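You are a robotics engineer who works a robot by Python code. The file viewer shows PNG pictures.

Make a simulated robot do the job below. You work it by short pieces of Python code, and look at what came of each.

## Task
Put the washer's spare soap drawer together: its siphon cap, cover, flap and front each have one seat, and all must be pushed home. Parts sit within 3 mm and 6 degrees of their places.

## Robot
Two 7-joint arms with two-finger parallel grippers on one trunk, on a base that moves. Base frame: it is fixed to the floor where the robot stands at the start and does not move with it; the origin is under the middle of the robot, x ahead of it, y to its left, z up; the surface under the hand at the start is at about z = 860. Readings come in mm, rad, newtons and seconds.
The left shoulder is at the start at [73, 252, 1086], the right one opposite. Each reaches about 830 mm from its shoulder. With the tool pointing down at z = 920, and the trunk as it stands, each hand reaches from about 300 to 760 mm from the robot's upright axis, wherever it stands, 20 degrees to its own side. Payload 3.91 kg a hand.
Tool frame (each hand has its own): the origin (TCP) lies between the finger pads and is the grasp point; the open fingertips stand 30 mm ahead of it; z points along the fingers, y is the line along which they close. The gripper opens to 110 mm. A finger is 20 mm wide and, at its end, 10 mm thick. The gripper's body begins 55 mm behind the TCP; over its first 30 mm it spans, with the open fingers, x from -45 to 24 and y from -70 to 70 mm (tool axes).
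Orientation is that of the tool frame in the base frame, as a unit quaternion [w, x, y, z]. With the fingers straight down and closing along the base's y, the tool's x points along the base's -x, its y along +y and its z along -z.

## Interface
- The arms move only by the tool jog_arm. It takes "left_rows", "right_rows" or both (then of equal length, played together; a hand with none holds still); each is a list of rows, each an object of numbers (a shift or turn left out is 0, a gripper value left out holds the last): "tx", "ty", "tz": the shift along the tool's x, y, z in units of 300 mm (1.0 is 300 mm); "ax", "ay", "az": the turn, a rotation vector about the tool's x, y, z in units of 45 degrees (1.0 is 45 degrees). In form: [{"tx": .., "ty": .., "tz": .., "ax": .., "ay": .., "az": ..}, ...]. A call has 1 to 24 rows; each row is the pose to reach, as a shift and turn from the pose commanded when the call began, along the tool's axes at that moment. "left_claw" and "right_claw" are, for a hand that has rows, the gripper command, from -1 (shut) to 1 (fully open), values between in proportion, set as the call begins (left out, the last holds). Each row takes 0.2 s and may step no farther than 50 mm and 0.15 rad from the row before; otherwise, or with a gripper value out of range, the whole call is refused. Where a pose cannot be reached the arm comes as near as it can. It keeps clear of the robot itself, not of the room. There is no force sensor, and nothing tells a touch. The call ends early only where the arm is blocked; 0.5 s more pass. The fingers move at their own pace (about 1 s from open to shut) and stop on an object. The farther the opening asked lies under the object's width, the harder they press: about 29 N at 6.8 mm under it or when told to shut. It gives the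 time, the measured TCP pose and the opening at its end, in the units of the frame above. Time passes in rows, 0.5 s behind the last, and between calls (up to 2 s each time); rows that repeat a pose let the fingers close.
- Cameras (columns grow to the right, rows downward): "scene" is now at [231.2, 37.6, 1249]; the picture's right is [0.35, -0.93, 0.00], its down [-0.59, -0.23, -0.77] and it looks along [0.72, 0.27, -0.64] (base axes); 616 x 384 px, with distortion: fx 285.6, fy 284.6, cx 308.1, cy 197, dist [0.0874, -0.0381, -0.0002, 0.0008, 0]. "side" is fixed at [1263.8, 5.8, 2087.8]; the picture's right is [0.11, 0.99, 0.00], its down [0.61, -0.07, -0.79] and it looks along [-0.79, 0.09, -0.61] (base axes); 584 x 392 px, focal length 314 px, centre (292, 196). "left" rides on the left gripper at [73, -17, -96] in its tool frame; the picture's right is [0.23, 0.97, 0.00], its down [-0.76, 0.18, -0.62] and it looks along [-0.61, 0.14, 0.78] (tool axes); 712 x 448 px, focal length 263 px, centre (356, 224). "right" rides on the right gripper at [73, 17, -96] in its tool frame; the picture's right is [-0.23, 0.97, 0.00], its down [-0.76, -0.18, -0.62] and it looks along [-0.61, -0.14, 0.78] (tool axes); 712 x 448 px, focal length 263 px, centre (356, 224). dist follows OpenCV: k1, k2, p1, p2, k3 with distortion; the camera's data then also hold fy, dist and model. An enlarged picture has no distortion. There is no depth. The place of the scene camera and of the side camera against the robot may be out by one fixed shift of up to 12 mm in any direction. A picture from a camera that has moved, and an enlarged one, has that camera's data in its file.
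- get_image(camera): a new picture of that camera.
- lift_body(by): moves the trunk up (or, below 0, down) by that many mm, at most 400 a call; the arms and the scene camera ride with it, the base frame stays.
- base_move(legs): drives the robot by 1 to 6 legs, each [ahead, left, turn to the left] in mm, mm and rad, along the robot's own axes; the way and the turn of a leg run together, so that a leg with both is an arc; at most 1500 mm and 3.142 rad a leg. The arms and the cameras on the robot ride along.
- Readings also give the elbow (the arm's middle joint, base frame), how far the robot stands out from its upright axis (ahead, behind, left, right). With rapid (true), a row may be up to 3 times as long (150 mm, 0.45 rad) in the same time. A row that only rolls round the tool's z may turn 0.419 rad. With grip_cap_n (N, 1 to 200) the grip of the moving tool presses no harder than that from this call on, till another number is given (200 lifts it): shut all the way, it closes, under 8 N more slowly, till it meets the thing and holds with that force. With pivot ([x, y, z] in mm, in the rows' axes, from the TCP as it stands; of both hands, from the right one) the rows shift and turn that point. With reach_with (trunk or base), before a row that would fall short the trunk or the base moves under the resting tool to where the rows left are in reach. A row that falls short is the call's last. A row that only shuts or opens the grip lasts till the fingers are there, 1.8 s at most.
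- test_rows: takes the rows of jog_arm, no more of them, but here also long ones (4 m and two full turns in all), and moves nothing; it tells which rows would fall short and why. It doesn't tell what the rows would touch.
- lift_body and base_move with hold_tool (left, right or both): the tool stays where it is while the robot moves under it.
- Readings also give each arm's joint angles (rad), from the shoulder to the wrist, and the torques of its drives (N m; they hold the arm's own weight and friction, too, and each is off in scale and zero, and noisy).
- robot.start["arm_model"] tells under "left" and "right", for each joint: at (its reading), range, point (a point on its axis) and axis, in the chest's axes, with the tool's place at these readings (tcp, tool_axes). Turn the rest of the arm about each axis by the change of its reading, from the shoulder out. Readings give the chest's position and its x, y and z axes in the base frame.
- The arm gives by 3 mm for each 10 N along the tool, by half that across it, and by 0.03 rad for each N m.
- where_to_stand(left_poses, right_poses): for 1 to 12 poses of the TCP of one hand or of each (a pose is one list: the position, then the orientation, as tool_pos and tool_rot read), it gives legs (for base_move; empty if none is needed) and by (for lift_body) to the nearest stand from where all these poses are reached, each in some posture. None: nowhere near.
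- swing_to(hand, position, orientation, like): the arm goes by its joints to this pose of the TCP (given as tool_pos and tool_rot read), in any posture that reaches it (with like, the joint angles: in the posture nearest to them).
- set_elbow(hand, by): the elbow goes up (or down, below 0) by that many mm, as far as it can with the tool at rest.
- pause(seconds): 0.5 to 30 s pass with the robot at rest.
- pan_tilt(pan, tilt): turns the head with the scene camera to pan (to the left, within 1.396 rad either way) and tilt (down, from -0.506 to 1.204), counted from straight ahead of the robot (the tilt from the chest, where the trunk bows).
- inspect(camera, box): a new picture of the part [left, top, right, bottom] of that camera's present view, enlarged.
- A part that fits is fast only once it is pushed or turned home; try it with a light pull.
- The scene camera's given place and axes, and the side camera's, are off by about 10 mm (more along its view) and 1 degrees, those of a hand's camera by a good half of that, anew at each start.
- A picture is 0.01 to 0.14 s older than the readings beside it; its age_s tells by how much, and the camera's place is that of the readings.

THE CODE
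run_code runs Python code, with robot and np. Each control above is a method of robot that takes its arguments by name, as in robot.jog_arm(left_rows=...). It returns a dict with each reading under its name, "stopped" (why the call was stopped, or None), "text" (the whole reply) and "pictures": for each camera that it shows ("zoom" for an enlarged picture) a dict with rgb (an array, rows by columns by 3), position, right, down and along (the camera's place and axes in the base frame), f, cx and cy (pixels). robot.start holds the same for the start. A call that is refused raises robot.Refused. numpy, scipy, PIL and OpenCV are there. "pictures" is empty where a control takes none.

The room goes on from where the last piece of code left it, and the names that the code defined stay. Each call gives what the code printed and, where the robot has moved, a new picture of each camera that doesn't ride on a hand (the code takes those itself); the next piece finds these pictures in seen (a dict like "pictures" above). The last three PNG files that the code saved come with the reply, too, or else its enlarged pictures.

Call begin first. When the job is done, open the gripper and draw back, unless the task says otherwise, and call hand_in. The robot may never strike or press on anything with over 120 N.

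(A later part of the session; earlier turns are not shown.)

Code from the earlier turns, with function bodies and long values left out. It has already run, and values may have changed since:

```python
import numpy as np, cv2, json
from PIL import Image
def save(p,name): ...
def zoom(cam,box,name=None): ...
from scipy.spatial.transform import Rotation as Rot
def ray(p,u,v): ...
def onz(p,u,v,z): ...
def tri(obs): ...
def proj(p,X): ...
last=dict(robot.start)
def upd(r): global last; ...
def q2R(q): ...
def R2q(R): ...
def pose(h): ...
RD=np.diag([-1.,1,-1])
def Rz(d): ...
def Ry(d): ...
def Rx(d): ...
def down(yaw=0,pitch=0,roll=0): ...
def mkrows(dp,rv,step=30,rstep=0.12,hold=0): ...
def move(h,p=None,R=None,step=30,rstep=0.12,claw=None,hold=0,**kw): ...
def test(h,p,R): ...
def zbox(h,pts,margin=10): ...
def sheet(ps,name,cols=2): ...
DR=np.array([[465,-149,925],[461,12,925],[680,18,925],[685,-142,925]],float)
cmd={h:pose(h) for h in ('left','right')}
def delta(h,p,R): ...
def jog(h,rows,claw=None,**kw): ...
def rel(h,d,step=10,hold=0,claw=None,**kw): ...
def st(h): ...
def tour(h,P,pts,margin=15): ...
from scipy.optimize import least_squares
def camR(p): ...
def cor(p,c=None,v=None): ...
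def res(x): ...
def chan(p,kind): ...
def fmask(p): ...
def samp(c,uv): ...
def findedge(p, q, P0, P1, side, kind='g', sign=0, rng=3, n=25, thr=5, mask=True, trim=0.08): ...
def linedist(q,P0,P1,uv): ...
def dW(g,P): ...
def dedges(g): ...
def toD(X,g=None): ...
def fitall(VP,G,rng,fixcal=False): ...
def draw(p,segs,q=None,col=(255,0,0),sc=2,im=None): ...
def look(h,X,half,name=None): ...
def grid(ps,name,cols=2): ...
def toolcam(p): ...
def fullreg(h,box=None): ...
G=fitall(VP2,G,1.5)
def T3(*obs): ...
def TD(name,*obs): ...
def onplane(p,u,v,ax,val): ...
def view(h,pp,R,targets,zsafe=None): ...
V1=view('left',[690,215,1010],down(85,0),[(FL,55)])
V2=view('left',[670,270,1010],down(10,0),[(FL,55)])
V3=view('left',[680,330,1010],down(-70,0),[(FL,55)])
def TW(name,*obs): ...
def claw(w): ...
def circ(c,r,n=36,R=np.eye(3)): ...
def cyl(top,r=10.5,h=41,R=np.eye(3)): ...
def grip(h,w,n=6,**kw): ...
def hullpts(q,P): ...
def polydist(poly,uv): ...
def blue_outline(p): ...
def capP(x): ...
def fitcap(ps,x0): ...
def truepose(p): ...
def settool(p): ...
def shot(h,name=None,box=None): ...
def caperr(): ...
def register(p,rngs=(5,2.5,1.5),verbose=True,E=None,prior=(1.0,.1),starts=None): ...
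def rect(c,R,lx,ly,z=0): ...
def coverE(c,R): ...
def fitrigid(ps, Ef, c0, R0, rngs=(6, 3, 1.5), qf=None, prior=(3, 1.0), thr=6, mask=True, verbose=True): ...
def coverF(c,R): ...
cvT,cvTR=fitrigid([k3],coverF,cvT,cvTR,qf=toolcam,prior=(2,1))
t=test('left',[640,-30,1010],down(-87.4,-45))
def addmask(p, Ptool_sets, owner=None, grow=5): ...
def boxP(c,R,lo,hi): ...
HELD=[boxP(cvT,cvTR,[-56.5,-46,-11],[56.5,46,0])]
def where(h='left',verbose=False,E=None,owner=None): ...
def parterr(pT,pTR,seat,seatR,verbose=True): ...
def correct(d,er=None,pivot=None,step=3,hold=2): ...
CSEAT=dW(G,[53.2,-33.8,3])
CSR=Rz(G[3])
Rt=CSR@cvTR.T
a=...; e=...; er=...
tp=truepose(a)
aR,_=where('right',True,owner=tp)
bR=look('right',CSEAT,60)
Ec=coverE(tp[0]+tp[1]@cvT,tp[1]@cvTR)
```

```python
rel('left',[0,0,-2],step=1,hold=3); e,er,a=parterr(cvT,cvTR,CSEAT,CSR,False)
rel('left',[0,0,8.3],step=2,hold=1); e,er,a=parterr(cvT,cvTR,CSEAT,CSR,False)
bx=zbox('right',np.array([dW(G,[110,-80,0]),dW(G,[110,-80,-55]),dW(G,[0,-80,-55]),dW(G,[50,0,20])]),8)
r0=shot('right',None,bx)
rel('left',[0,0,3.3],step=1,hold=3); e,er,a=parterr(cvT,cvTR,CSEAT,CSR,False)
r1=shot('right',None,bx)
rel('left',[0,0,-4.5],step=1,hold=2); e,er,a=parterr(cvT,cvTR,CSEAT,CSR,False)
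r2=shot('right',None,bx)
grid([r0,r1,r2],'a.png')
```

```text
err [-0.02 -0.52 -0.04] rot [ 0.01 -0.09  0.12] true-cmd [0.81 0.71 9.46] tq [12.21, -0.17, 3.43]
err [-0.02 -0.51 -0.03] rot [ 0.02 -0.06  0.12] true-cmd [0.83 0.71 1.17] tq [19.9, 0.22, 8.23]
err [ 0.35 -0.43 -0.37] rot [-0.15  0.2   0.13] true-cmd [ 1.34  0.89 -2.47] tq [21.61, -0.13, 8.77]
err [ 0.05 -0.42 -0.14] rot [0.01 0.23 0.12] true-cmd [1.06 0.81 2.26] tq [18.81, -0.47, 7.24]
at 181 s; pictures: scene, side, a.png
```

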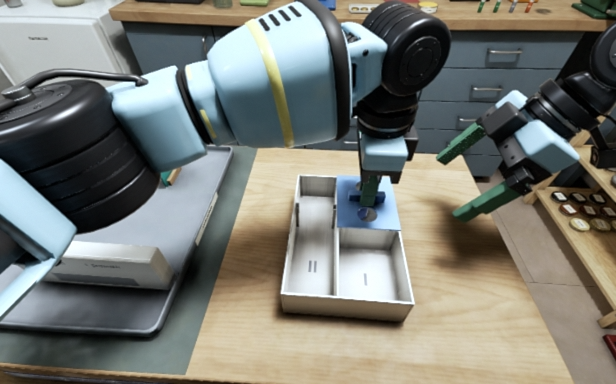

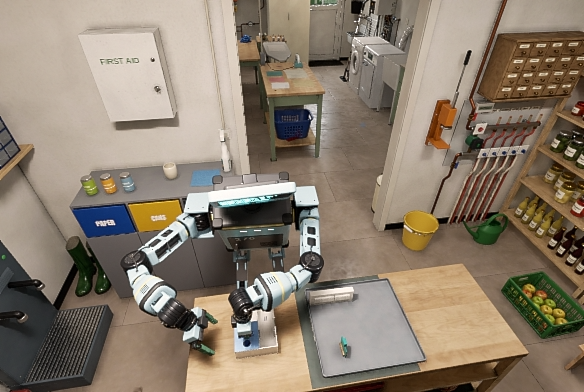

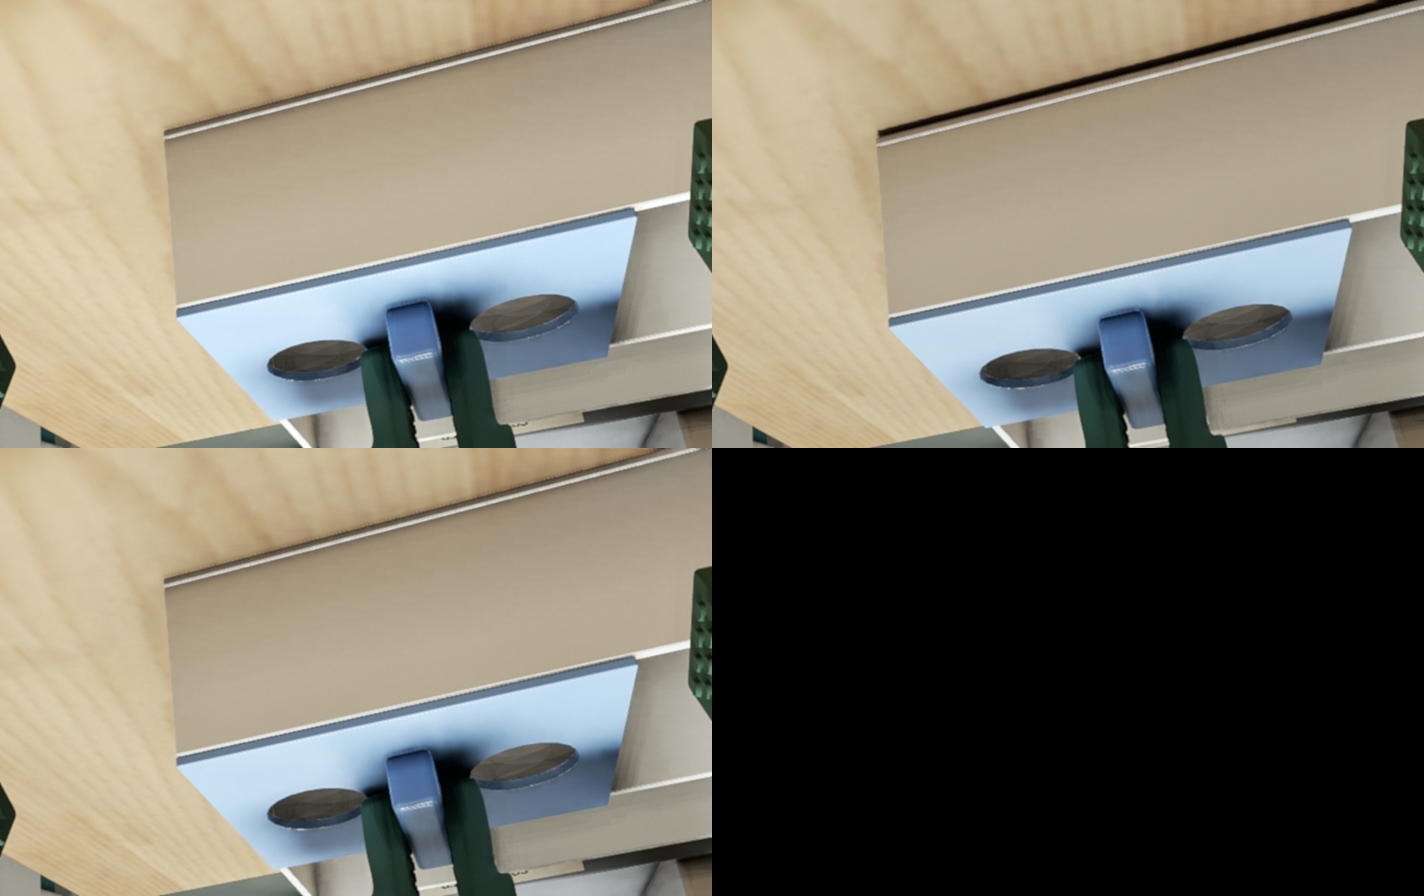

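```python
grip('left',30,n=5); HELD=[]
rel('left',[0,0,30],step=8); rel('left',[0,0,50],step=20); st('left')
def box(c,R,lo,hi):
    P=boxP(c,R,lo,hi); return [(P[i],P[j]) for i in range(8) for j in range(i) if bin(i^j).count('1')==1]
def flapE(c,R): return box(c,R,[-31.5,-1.5,-50],[31.5,1.5,0])+box(c,R,[-13,-5,0],[13,5,20])
FLc=np.array([706.3,272.9,915.4]); FLR=Rz(3.07)
move('left',[680,150,1030],down(-40))
move('left',[706.3,272.9,1020],down(3.07),claw=claw(36))
move('left',[706.3,272.9,982],down(3.07),step=15,hold=3); st('left')
m1=look('left',FLc-[0,0,10],50); print(m1['tp'])
Image.fromarray(draw(m1,flapE(FLc,FLR))).save('a.png')
grid([draw(V[1],flapE(FLc,FLR),sc=1) for V in (V1,V2,V3)],'b.png')
```

```text
left [ 638.4  -94.9 1027.7] ypr [-87.08   0.01  -0.32] | meas-cmd [ 1.21 -0.71 -1.35] [0.08 0.01 0.01] w 30.1 q [ 2.17 -0.04 -1.33  1.05  1.54 -1.82 -0.41] t 185.0
left [707.  271.9 982.5] ypr [2.98 0.11 0.12] | meas-cmd [ 0.7 -1.   0.5] [ 0.11  0.12 -0.09] w 36.3 q [ 2.13  0.68 -1.43  1.17  1.54 -1.74  0.55] t 190.7
[708.7  273.08 984.5 ]
at 191 s; pictures: scene, side, a.png, b.png
```

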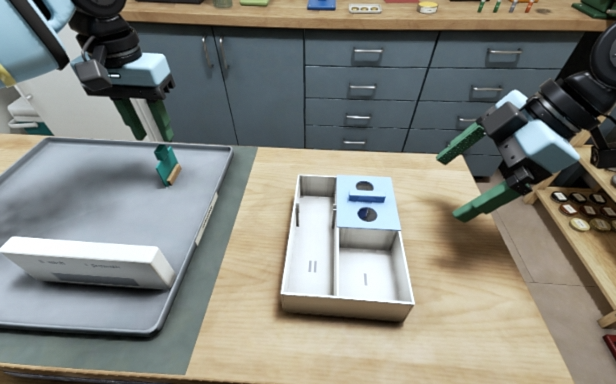

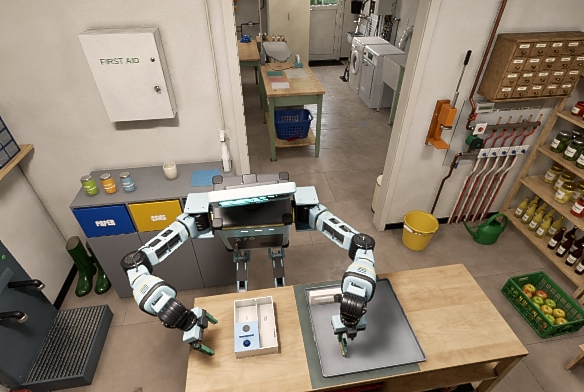

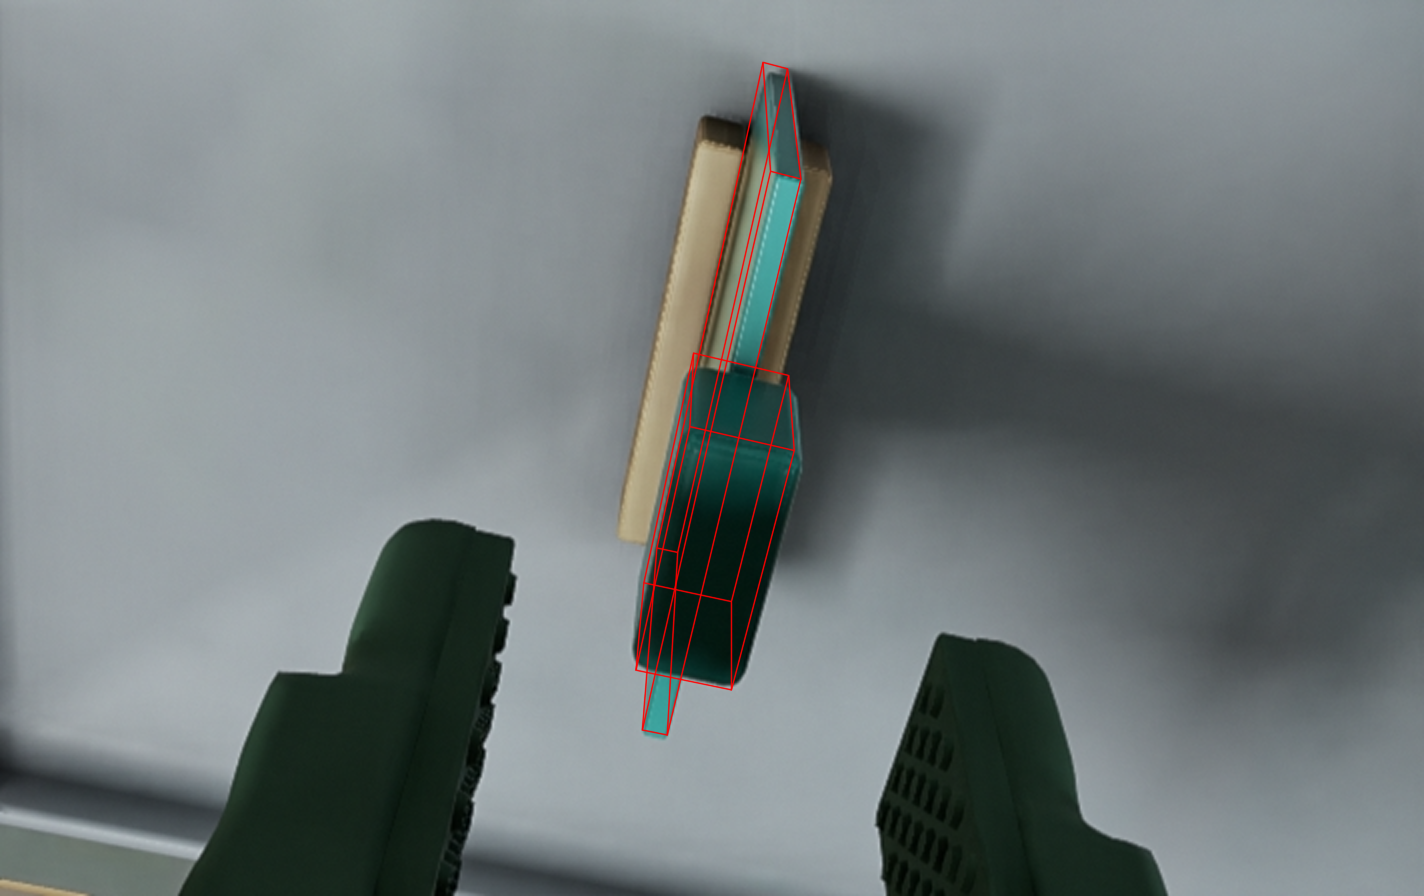

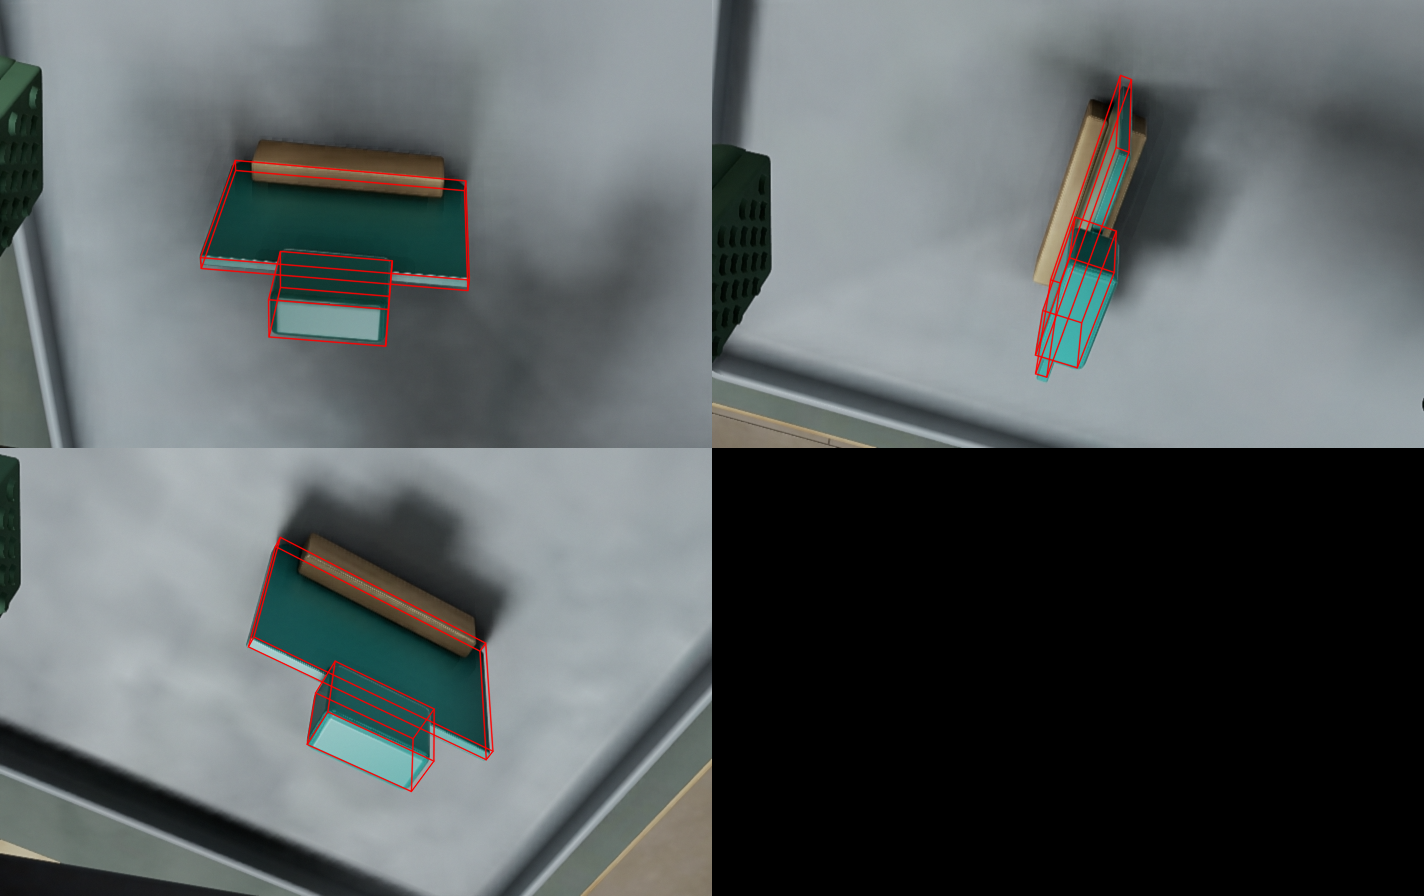

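```python
rel('left',[-1.9,0,-36.5],step=8,hold=2,claw=claw(22)); st('left')
m2=look('left',FLc-[0,0,10],45); print(m2['tp'])
flT=m2['tR'].T@(FLc-m2['tp']); flTR=m2['tR'].T@FLR; print(flT)
Image.fromarray(draw(m2,flapE(FLc,FLR))).save('a.png')
```

```text
left [704.5 271.6 945.8] ypr [2.98 0.11 0.12] | meas-cmd [ 0.1 -1.3  0.3] [ 0.11  0.12 -0.09] w 22.0 q [ 2.06  0.7  -1.44  1.21  1.51 -1.68  0.56] t 192.2
[704.47 272.9  947.46]
[-1.86 -0.2  32.06]
at 192 s; pictures: scene, side, a.png
```

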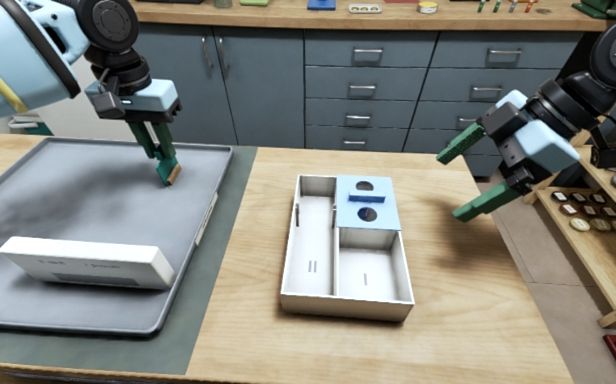

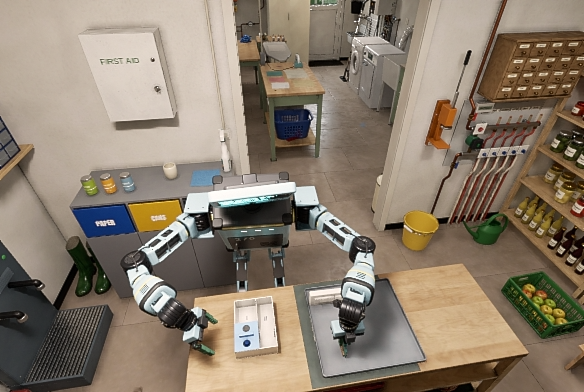

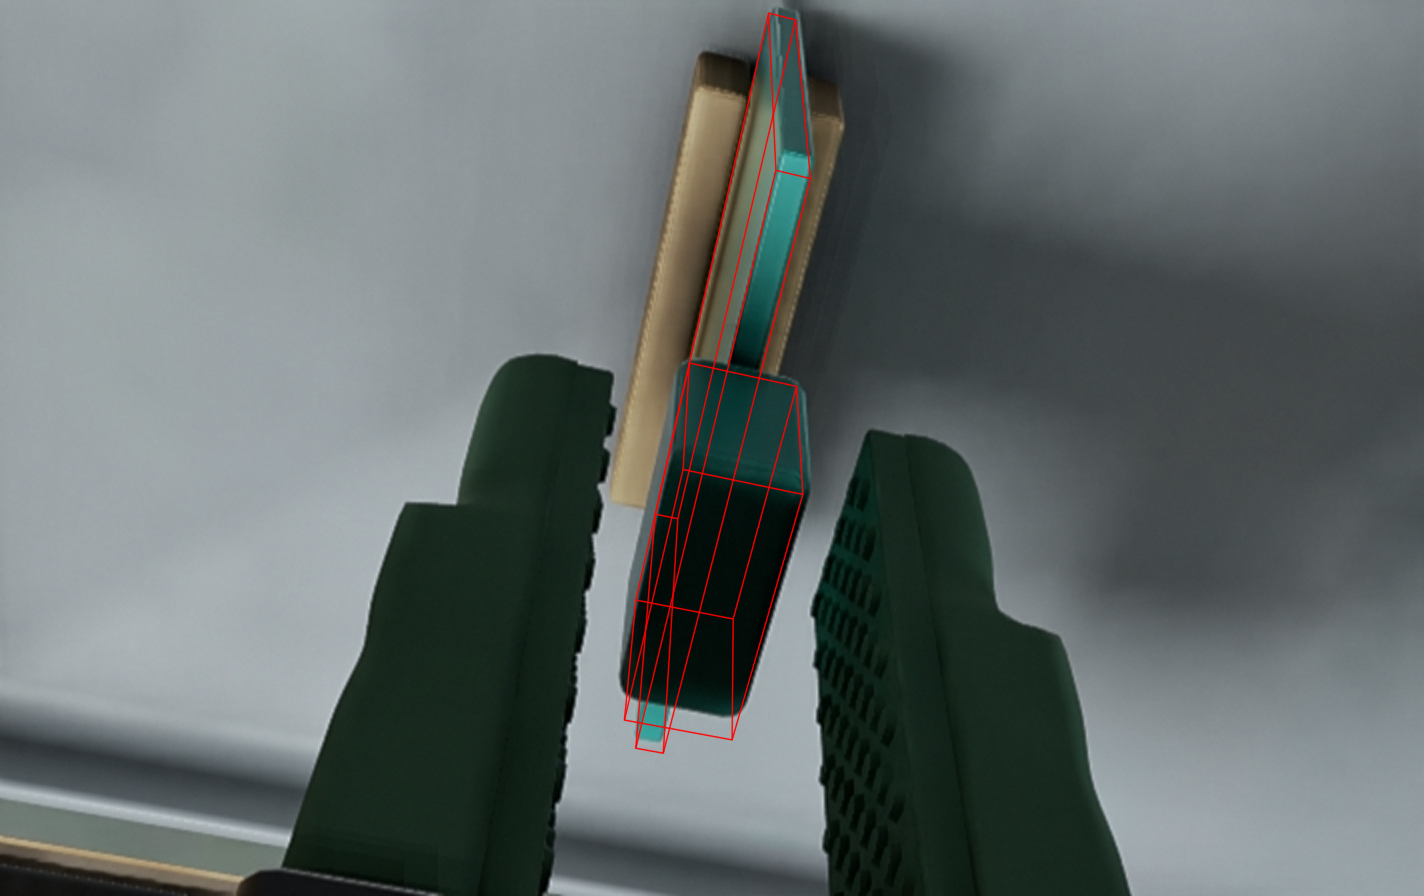

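```python
grip('left',0,grip_cap_n=28); st('left')
rel('left',[0,0,24],step=4,hold=1); st('left')
p,R=pose('left'); m3=look('left',p+R@[0,0,45],50)
rel('left',[0,0,70],step=20); 
save(m3,'a.png')
```

```text
left [704.5 271.5 945.9] ypr [2.98 0.11 0.12] | meas-cmd [ 0.1 -1.4  0.4] [ 0.11  0.12 -0.09] w 11.2 q [ 2.06  0.7  -1.44  1.21  1.51 -1.68  0.56] t 193.8
left [704.1 270.1 969.4] ypr [2.98 0.11 0.12] | meas-cmd [-0.3 -2.8 -0.1] [ 0.11  0.12 -0.09] w 11.2 q [ 2.09  0.69 -1.42  1.2   1.52 -1.72  0.56] t 195.3
at 197 s; pictures: scene, side, a.png
```

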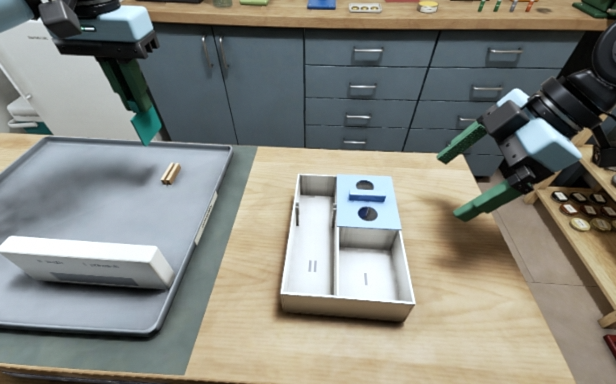

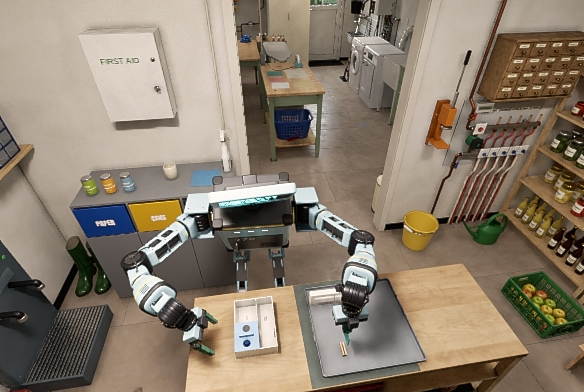

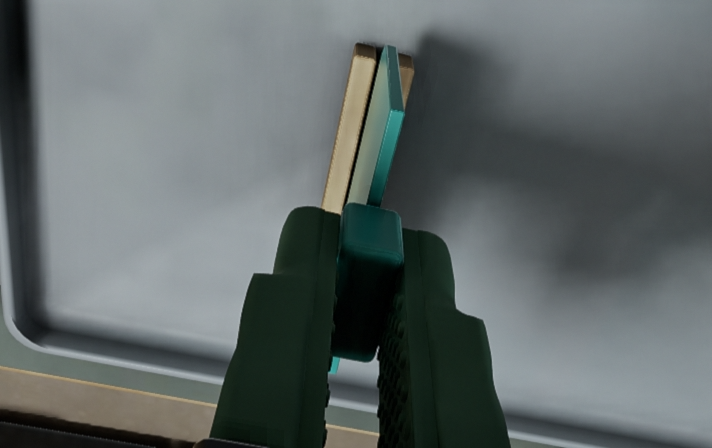

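```python
def dedges2(g=None,cover=True):
    g=G if g is None else g
    L,W,t,yd,xd=g[4:9]; l=L/2; w=W/2
    E=[]
    def add(a,b,side,kind,sign): E.append((dW(g,a+[0]),dW(g,b+[0]),Rz(g[3])@np.array(side+[0.]),kind,sign))
    add([-l,-w],[-6,-w],[0,-1],'b',-1); add([-l,w],[l,w],[0,1],'b',-1); add([-l,-w],[-l,w],[-1,0],'b',-1); add([l,16],[l,w],[1,0],'b',-1)
    add([-l+t,-w+t],[-6,-w+t],[0,1],'g',-1); add([-l+t,w-t],[l-t,w-t],[0,-1],'g',-1); add([-l+t,-w+t],[-l+t,w-t],[1,0],'g',-1); add([l-t,16],[l-t,w-t],[-1,0],'g',-1)
    add([-l+t,yd+t/2],[-6,yd+t/2],[0,1],'g',-1); add([-l+t,yd-t/2],[-6,yd-t/2],[0,-1],'g',-1)
    for e in coverF(CSEAT,CSR): E.append((e[0],e[1],e[2],'rb',-1))
    return E
dedges0=dedges
dedges=dedges2
flT=np.array([-0.2,-0.1,32.06])
HELD=[boxP(flT,flTR,[-31.5,-1.5,-50],[31.5,1.5,0]),boxP(flT,flTR,[-13,-5,0],[13,5,20])]
move('left',[680,150,1040],down(3))
move('left',[620,-15,1040],down(3))
move('left',[620,-15,1010],down(3),step=10,hold=2); st('left')
a,tp=where('left',True); aR,_=where('right',True,owner=tp)
c=tp[0]+tp[1]@flT; R=tp[1]@flTR
bL=look('left',c-[0,0,15],45); bL['v']=a['v']; bR=look('right',c-[0,0,20],45); bR['v']=aR['v']
grid([draw(a,dedges(),sc=1),draw(aR,dedges(),sc=1),draw(bL,flapE(c,R),sc=1),draw(bR,flapE(c,R),sc=1)],'a.png'); Image.fromarray(draw(bR,[])).save('b.png')
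```

```text
left [ 621.1  -14.  1009.6] ypr [ 3.09  0.01 -0.23] | meas-cmd [ 1.1  1.  -0.4] [-0.23 -0.01  0.09] w 11.2 q [ 2.25  0.25 -1.49  1.41  1.7  -1.71  1.23] t 201.2
reg [ 1.89 -1.05  0.29 -0.02  0.01 -0.02] [0, 22, 0, 0, 0, 16, 0, 0, 8, 3, 40, 40, 22, 37] med 0.11 score 153
reg [-0.71  1.42 -0.14 -0.03  0.1  -0.09] [18, 4, 20, 13, 25, 1, 18, 40, 14, 14, 0, 40, 34, 40] med 0.14 score 191
at 201 s; pictures: scene, side, a.png, b.png
```

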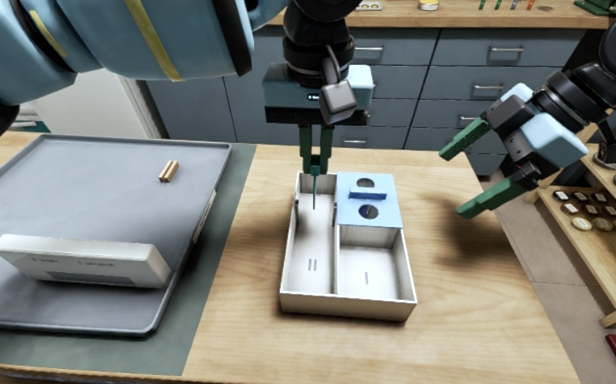

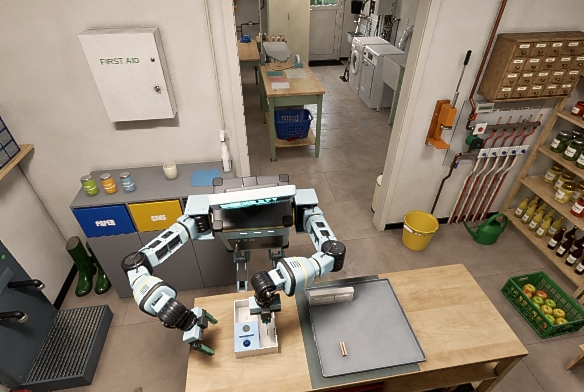

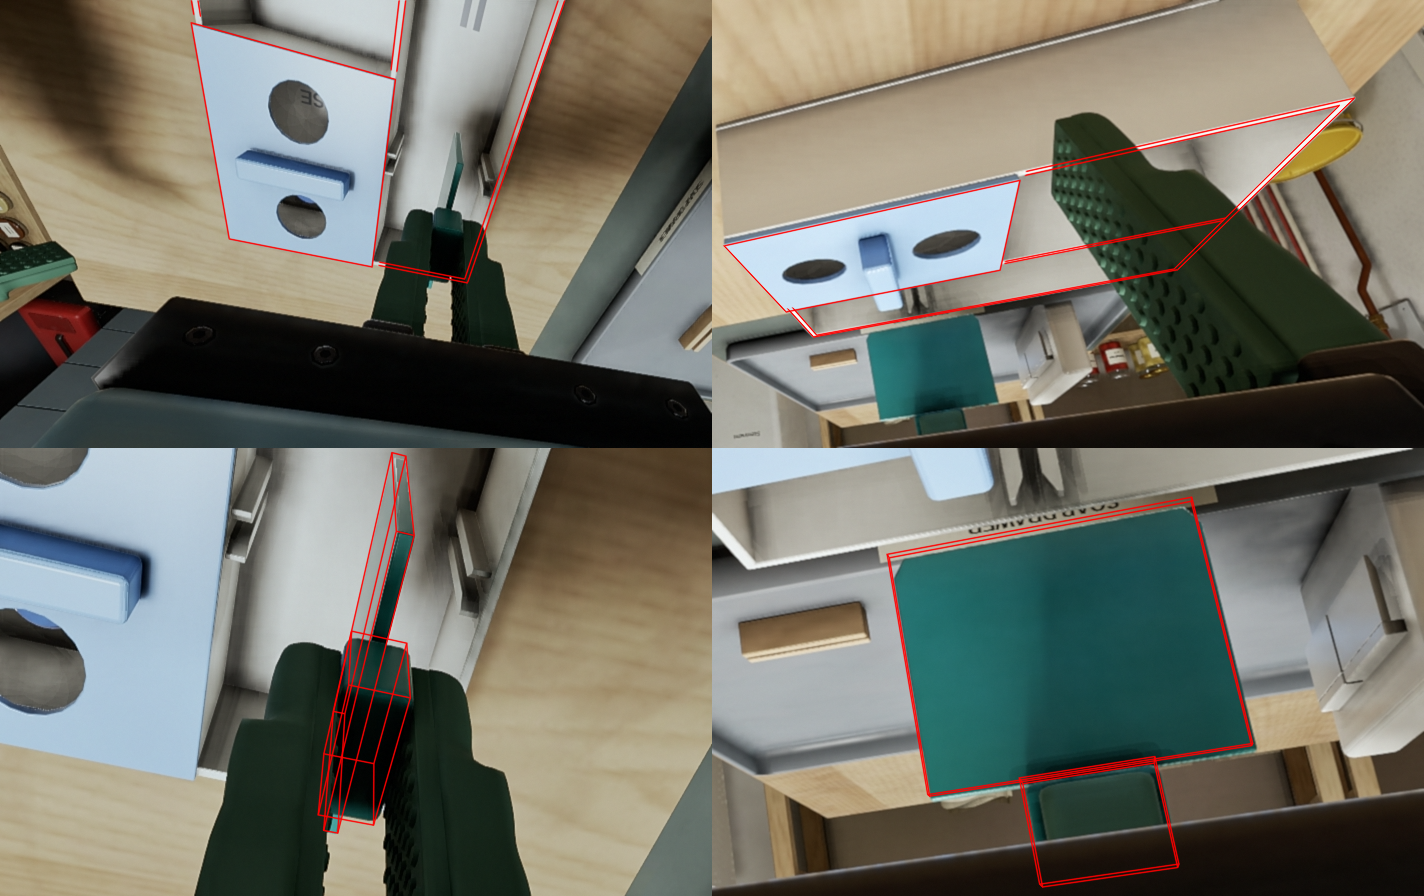

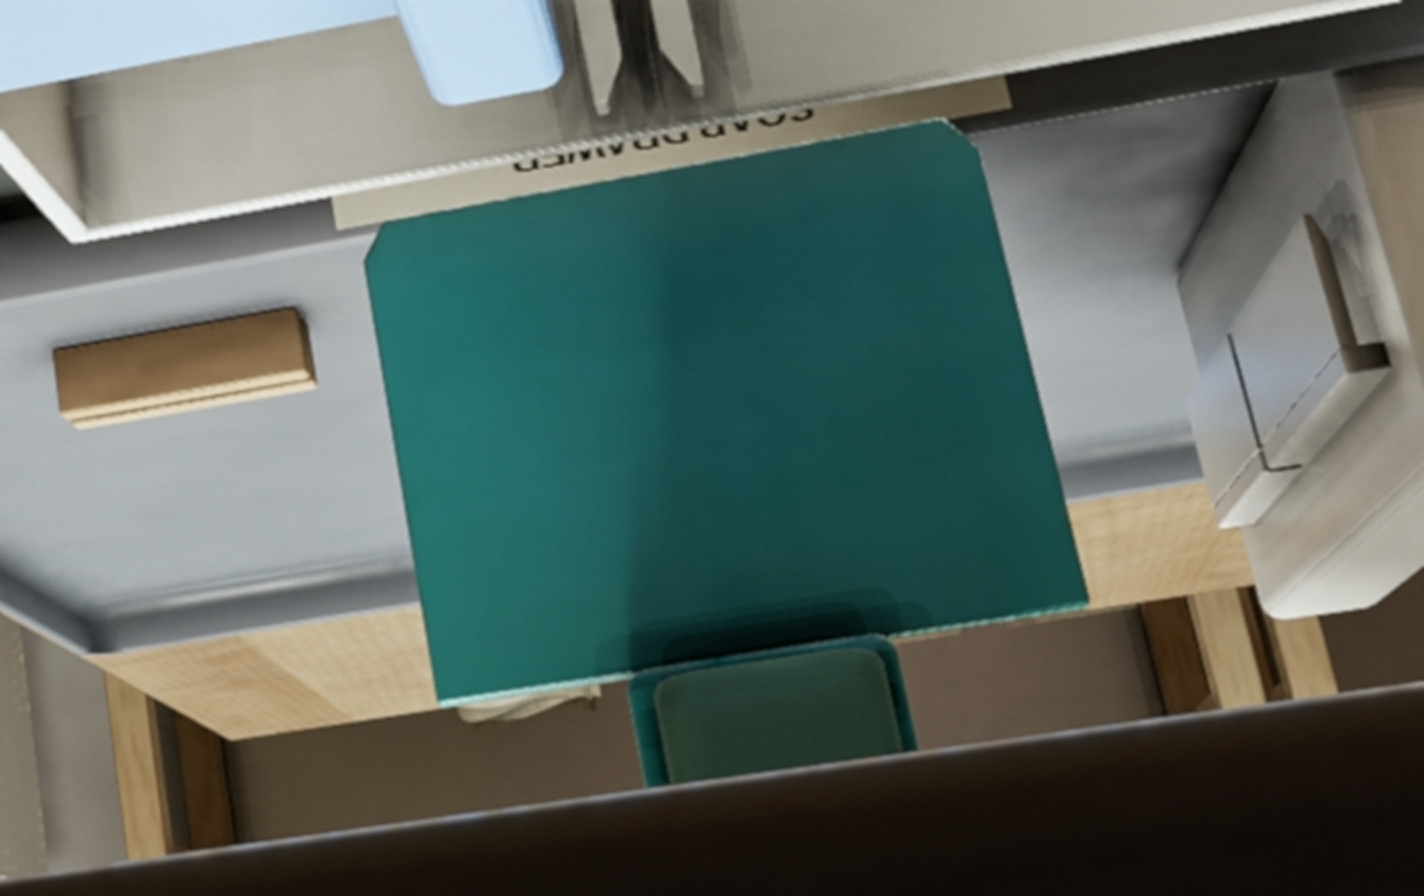

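```python
q=cor(bR); 
def onpl(q,u,v,c,R,ax,val):
    o,d=ray(q,u,v); o=R.T@(o-c); d=R.T@d; return o+d*(val-o[ax])/d[ax]
for uv in [(220,350),(543.5,300.5),(182.5,131),(190.5,113),(472.5,59.5),(489,75)]: print(onpl(q,*uv,c,R,1,-1.5))
Image.fromarray(cv2.resize(np.clip(255*(bL['rgb']/255.)**.8,0,255).astype(np.uint8)[:,200:560],None,fx=3,fy=3,interpolation=cv2.INTER_CUBIC)).save('a.png')
```

```text
[30.78 -1.5   0.77]
[-31.77  -1.5    1.01]
[ 30.85  -1.5  -44.48]
[ 28.56  -1.5  -47.98]
[-29.64  -1.5  -48.16]
[-32.05  -1.5  -44.36]
at 201 s; pictures: a.png
```

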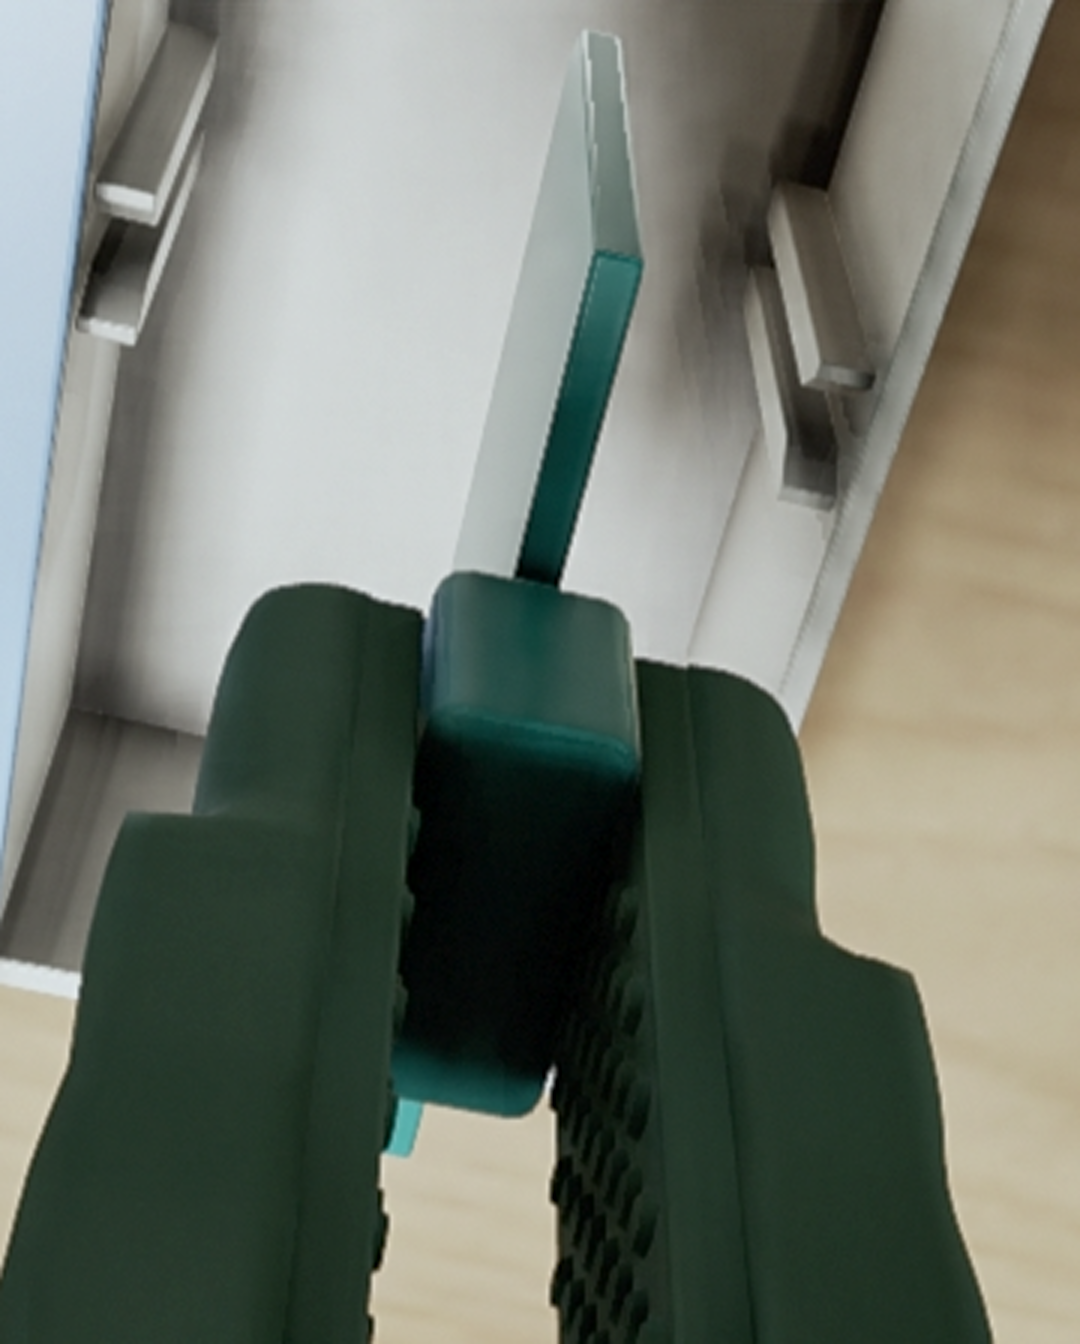

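```python
def L3(u,v): return (200+u/3,v/3)
def flapobs(w,h,t,ch,cw):
    return [(bR,(220,350),[w,-t,0]),(bR,(543.5,300.5),[-w,-t,0]),(bR,(182.5,131),[w,-t,-h+ch]),(bR,(190.5,113),[w-cw,-t,-h]),(bR,(472.5,59.5),[-w+cw,-t,-h]),(bR,(489,75),[-w,-t,-h+ch]),
     (bL,L3(596,251),[-w,-t,0]),(bL,L3(641,259),[-w,t,0]),(bL,L3(584,30),[-w,-t,-h+ch]),(bL,L3(619,36),[-w,t,-h+ch]),(bL,L3(410,1157),[w,t,0])]
def res(x):
    cc=c+x[:3]; RR=Rot.from_rotvec(x[3:6],degrees=True).as_matrix()@R
    return np.concatenate([(proj(cor(p),cc+RR@np.array(P))[0]-uv) for p,uv,P in flapobs(*x[6:])]+[x[3:6]/.5])
s=least_squares(res,[0,0,0,0,0,0,31.4,49,1.5,3.6,2.4]); print(s.x,s.fun)
c2_=c+s.x[:3]; R2_=Rot.from_rotvec(s.x[3:6],degrees=True).as_matrix()@R
flT=tp[1].T@(c2_-tp[0]); flTR=tp[1].T@R2_; FH=s.x[7]; print(flT,Rot.from_matrix(flTR@RD).as_rotvec(degrees=True))
def flapE(c,R): return box(c,R,[-31.4,-1.5,-FH],[31.4,1.5,0])+box(c,R,[-13,-5.5,0],[13,5.5,20])
flB=flT+flTR@[0,0,-FH]   # middle of lower edge, in the tool
FSEAT=dW(G,[39.8,44.2,-51.1]); FSR=Rz(G[3]-90)
Rt=FSR@flTR.T
move('left',[620,-15,1030],down(3))
move('left',FSEAT+[0,0,51+30]-Rt@flB,Rt)
move('left',FSEAT+[0,0,51+8]-Rt@flB,Rt,step=8,hold=2); st('left')
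e,er,a=parterr(flB,flTR,FSEAT,FSR); tp=truepose(a)
c=tp[0]+tp[1]@flT; R=tp[1]@flTR
aR,_=where('right',True,owner=tp)
bL=look('left',FSEAT+[0,0,60],50); bL['v']=a['v']; bR=look('right',FSEAT+[0,0,60],45); bR['v']=aR['v']
def ribsE():
    E=[]
    for y0,y1 in [(11.9,16.8),(71.7,76.7)]:
        for x0,x1 in [(33.7,37.7),(41.9,45.9)]: E+=box(G[:3],Rz(G[3]),[x0,y0,-51],[x1,y1,-3])
    return E
grid([draw(a,dedges(),sc=1),draw(aR,dedges(),sc=1),draw(bL,flapE(c,R)+ribsE(),sc=1),draw(bR,flapE(c,R)+ribsE(),sc=1)],'b.png')
```

```text
[-0.48 -0.    0.88  0.06  0.09 -0.01 31.41 49.05  1.22  3.66  2.28] [-0.53  0.61  0.45 -0.28  0.13  0.01 -0.01 -0.67  0.22  0.61 -0.61  0.08  0.23 -0.5  -0.21  0.33 -0.03 -0.37 -0.15  0.55  0.26 -0.46  0.13  0.19
 -0.02]
[ 0.28 -0.08 31.18] [ 0.11  0.02 -0.05]
left [ 620.5  -17.5 1004.7] ypr [-87.25  -0.08   0.08] | meas-cmd [-0.6  -1.25  0.35] [-0.06  0.03  0.2 ] w 11.2 q [ 2.19  0.24 -1.41  1.41  1.63 -1.76 -0.34] t 206.2
reg [ 0.41  2.59 -0.25  0.01 -0.    0.1 ] [0, 21, 40, 39, 18, 12, 39, 35, 40, 18, 0, 17, 11, 27] med 0.13 score 251
err [ 0.9   0.89 60.43] rot [-0.06  0.03  0.22] true-cmd [0.94 0.98 1.43] tq [19.67, 0.87, 8.96]
reg [-0.82  1.41 -0.63 -0.01  0.09 -0.18] [0, 11, 20, 17, 25, 4, 0, 40, 14, 0, 0, 40, 34, 40] med 0.18 score 174
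at 206 s; pictures: scene, side, b.png
```

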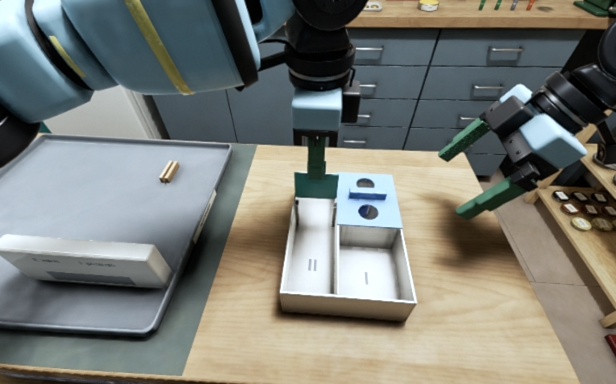

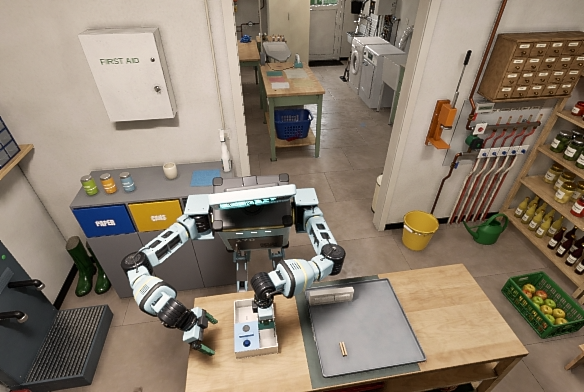

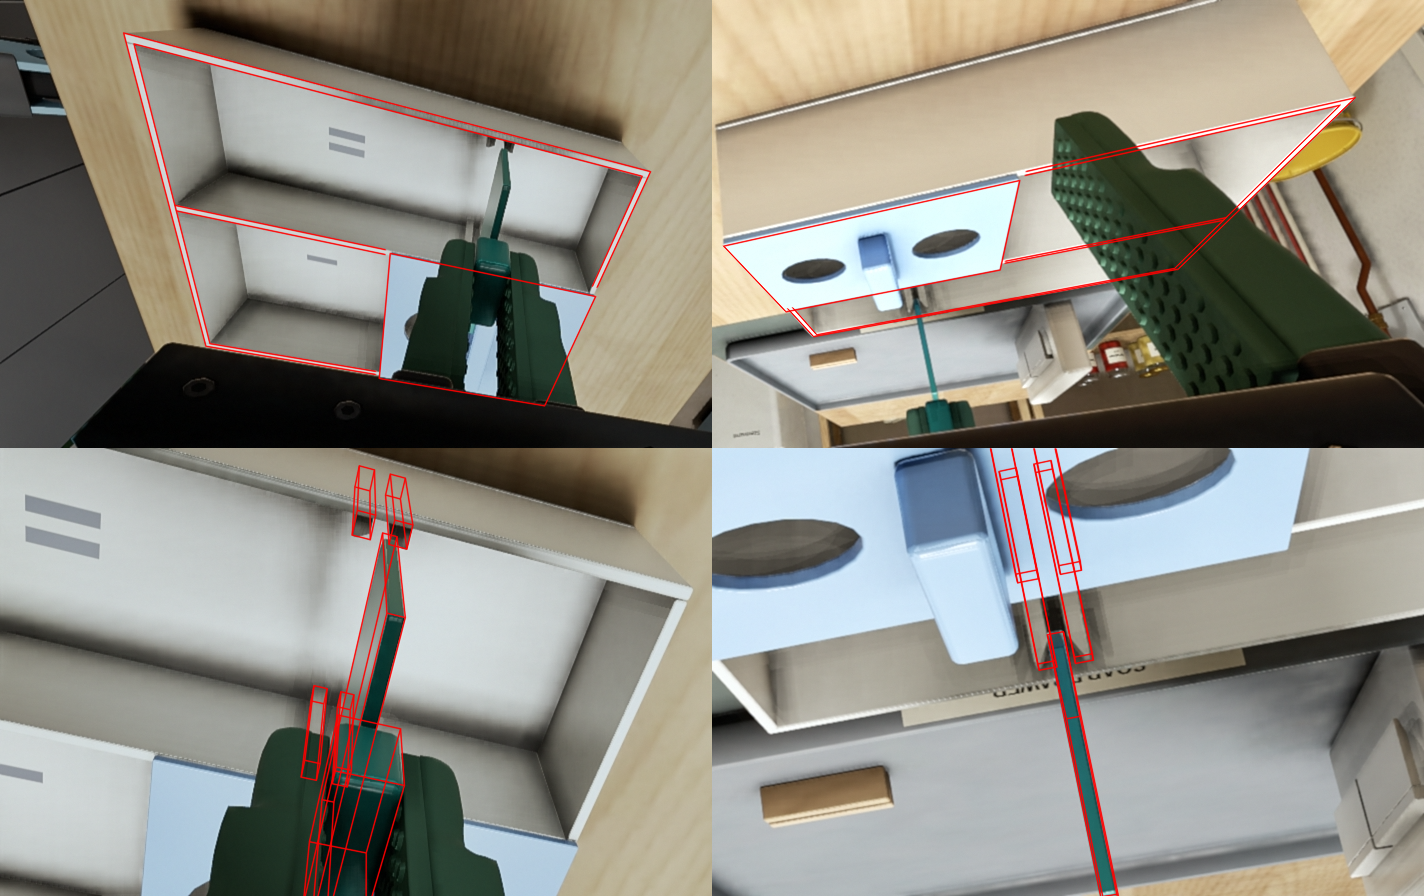

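```python
correct([-e[0],-e[1],-4],er,flB,step=3); e,er,a=parterr(flB,flTR,FSEAT,FSR,False)
correct([-e[0]*.7,-e[1]*.7,-4],er*.5,flB,step=2); e,er,a=parterr(flB,flTR,FSEAT,FSR,False)
for dz in [-4,-4,-4,-6,-8,-8,-8]:
    rel('left',[-np.clip(e[0]*.3,-.3,.3),-np.clip(e[1]*.3,-.3,.3),dz],step=2,hold=1); e,er,a=parterr(flB,flTR,FSEAT,FSR,False)
    if truepose(a)[0][2]-cmd['left'][0][2]>3.2: break
tp=truepose(a); c=tp[0]+tp[1]@flT; R=tp[1]@flTR
aR,_=where('right',True,owner=tp)
bL=look('left',FSEAT+[0,0,50],50); bL['v']=a['v']; bR=look('right',FSEAT+[0,0,60],45); bR['v']=aR['v']
grid([bL,bR,draw(bL,flapE(c,R),sc=1),draw(bR,flapE(c,R),sc=1)],'b.png')
```

```text
err [-0.07 -0.28 57.4 ] rot [-0.12 -0.04 -0.25] true-cmd [0.82 0.86 2.4 ] tq [19.24, 0.29, 8.56]
err [-0.13  0.51 51.38] rot [-0.07  0.04 -0.24] true-cmd [0.79 1.47 0.38] tq [19.49, 0.13, 8.64]
err [-0.02  0.26 48.24] rot [-0.05  0.04 -0.23] true-cmd [0.86 1.35 1.24] tq [19.45, 0.82, 8.8]
err [ 0.13 -0.38 43.85] rot [-0.02  0.05 -0.22] true-cmd [1.02 0.74 0.85] tq [19.56, 0.87, 9.13]
err [ 0.23  0.8  40.43] rot [-0.11 -0.02 -0.18] true-cmd [1.06 1.93 1.43] tq [19.16, 0.51, 9.13]
err [ 0.18 -0.22 33.67] rot [-0.09  0.02 -0.21] true-cmd [1.14 1.12 0.67] tq [19.73, 1.01, 9.15]
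err [-0.1   0.23 25.51] rot [-0.07  0.01 -0.22] true-cmd [0.89 1.48 0.51] tq [19.91, 0.92, 8.85]
err [-0.52  0.18 18.52] rot [-0.14 -0.13 -0.16] true-cmd [0.25 1.59 1.52] tq [19.23, 0.38, 9.09]
err [-0.5  -0.08  9.68] rot [-0.06  0.04 -0.27] true-cmd [0.36 1.27 0.68] tq [19.53, 0.63, 8.82]
reg [-0.57  1.31 -0.21 -0.04  0.14 -0.06] [16, 7, 20, 14, 25, 5, 18, 40, 14, 14, 0, 40, 29, 40] med 0.14 score 196
at 216 s; pictures: scene, side, b.png
```

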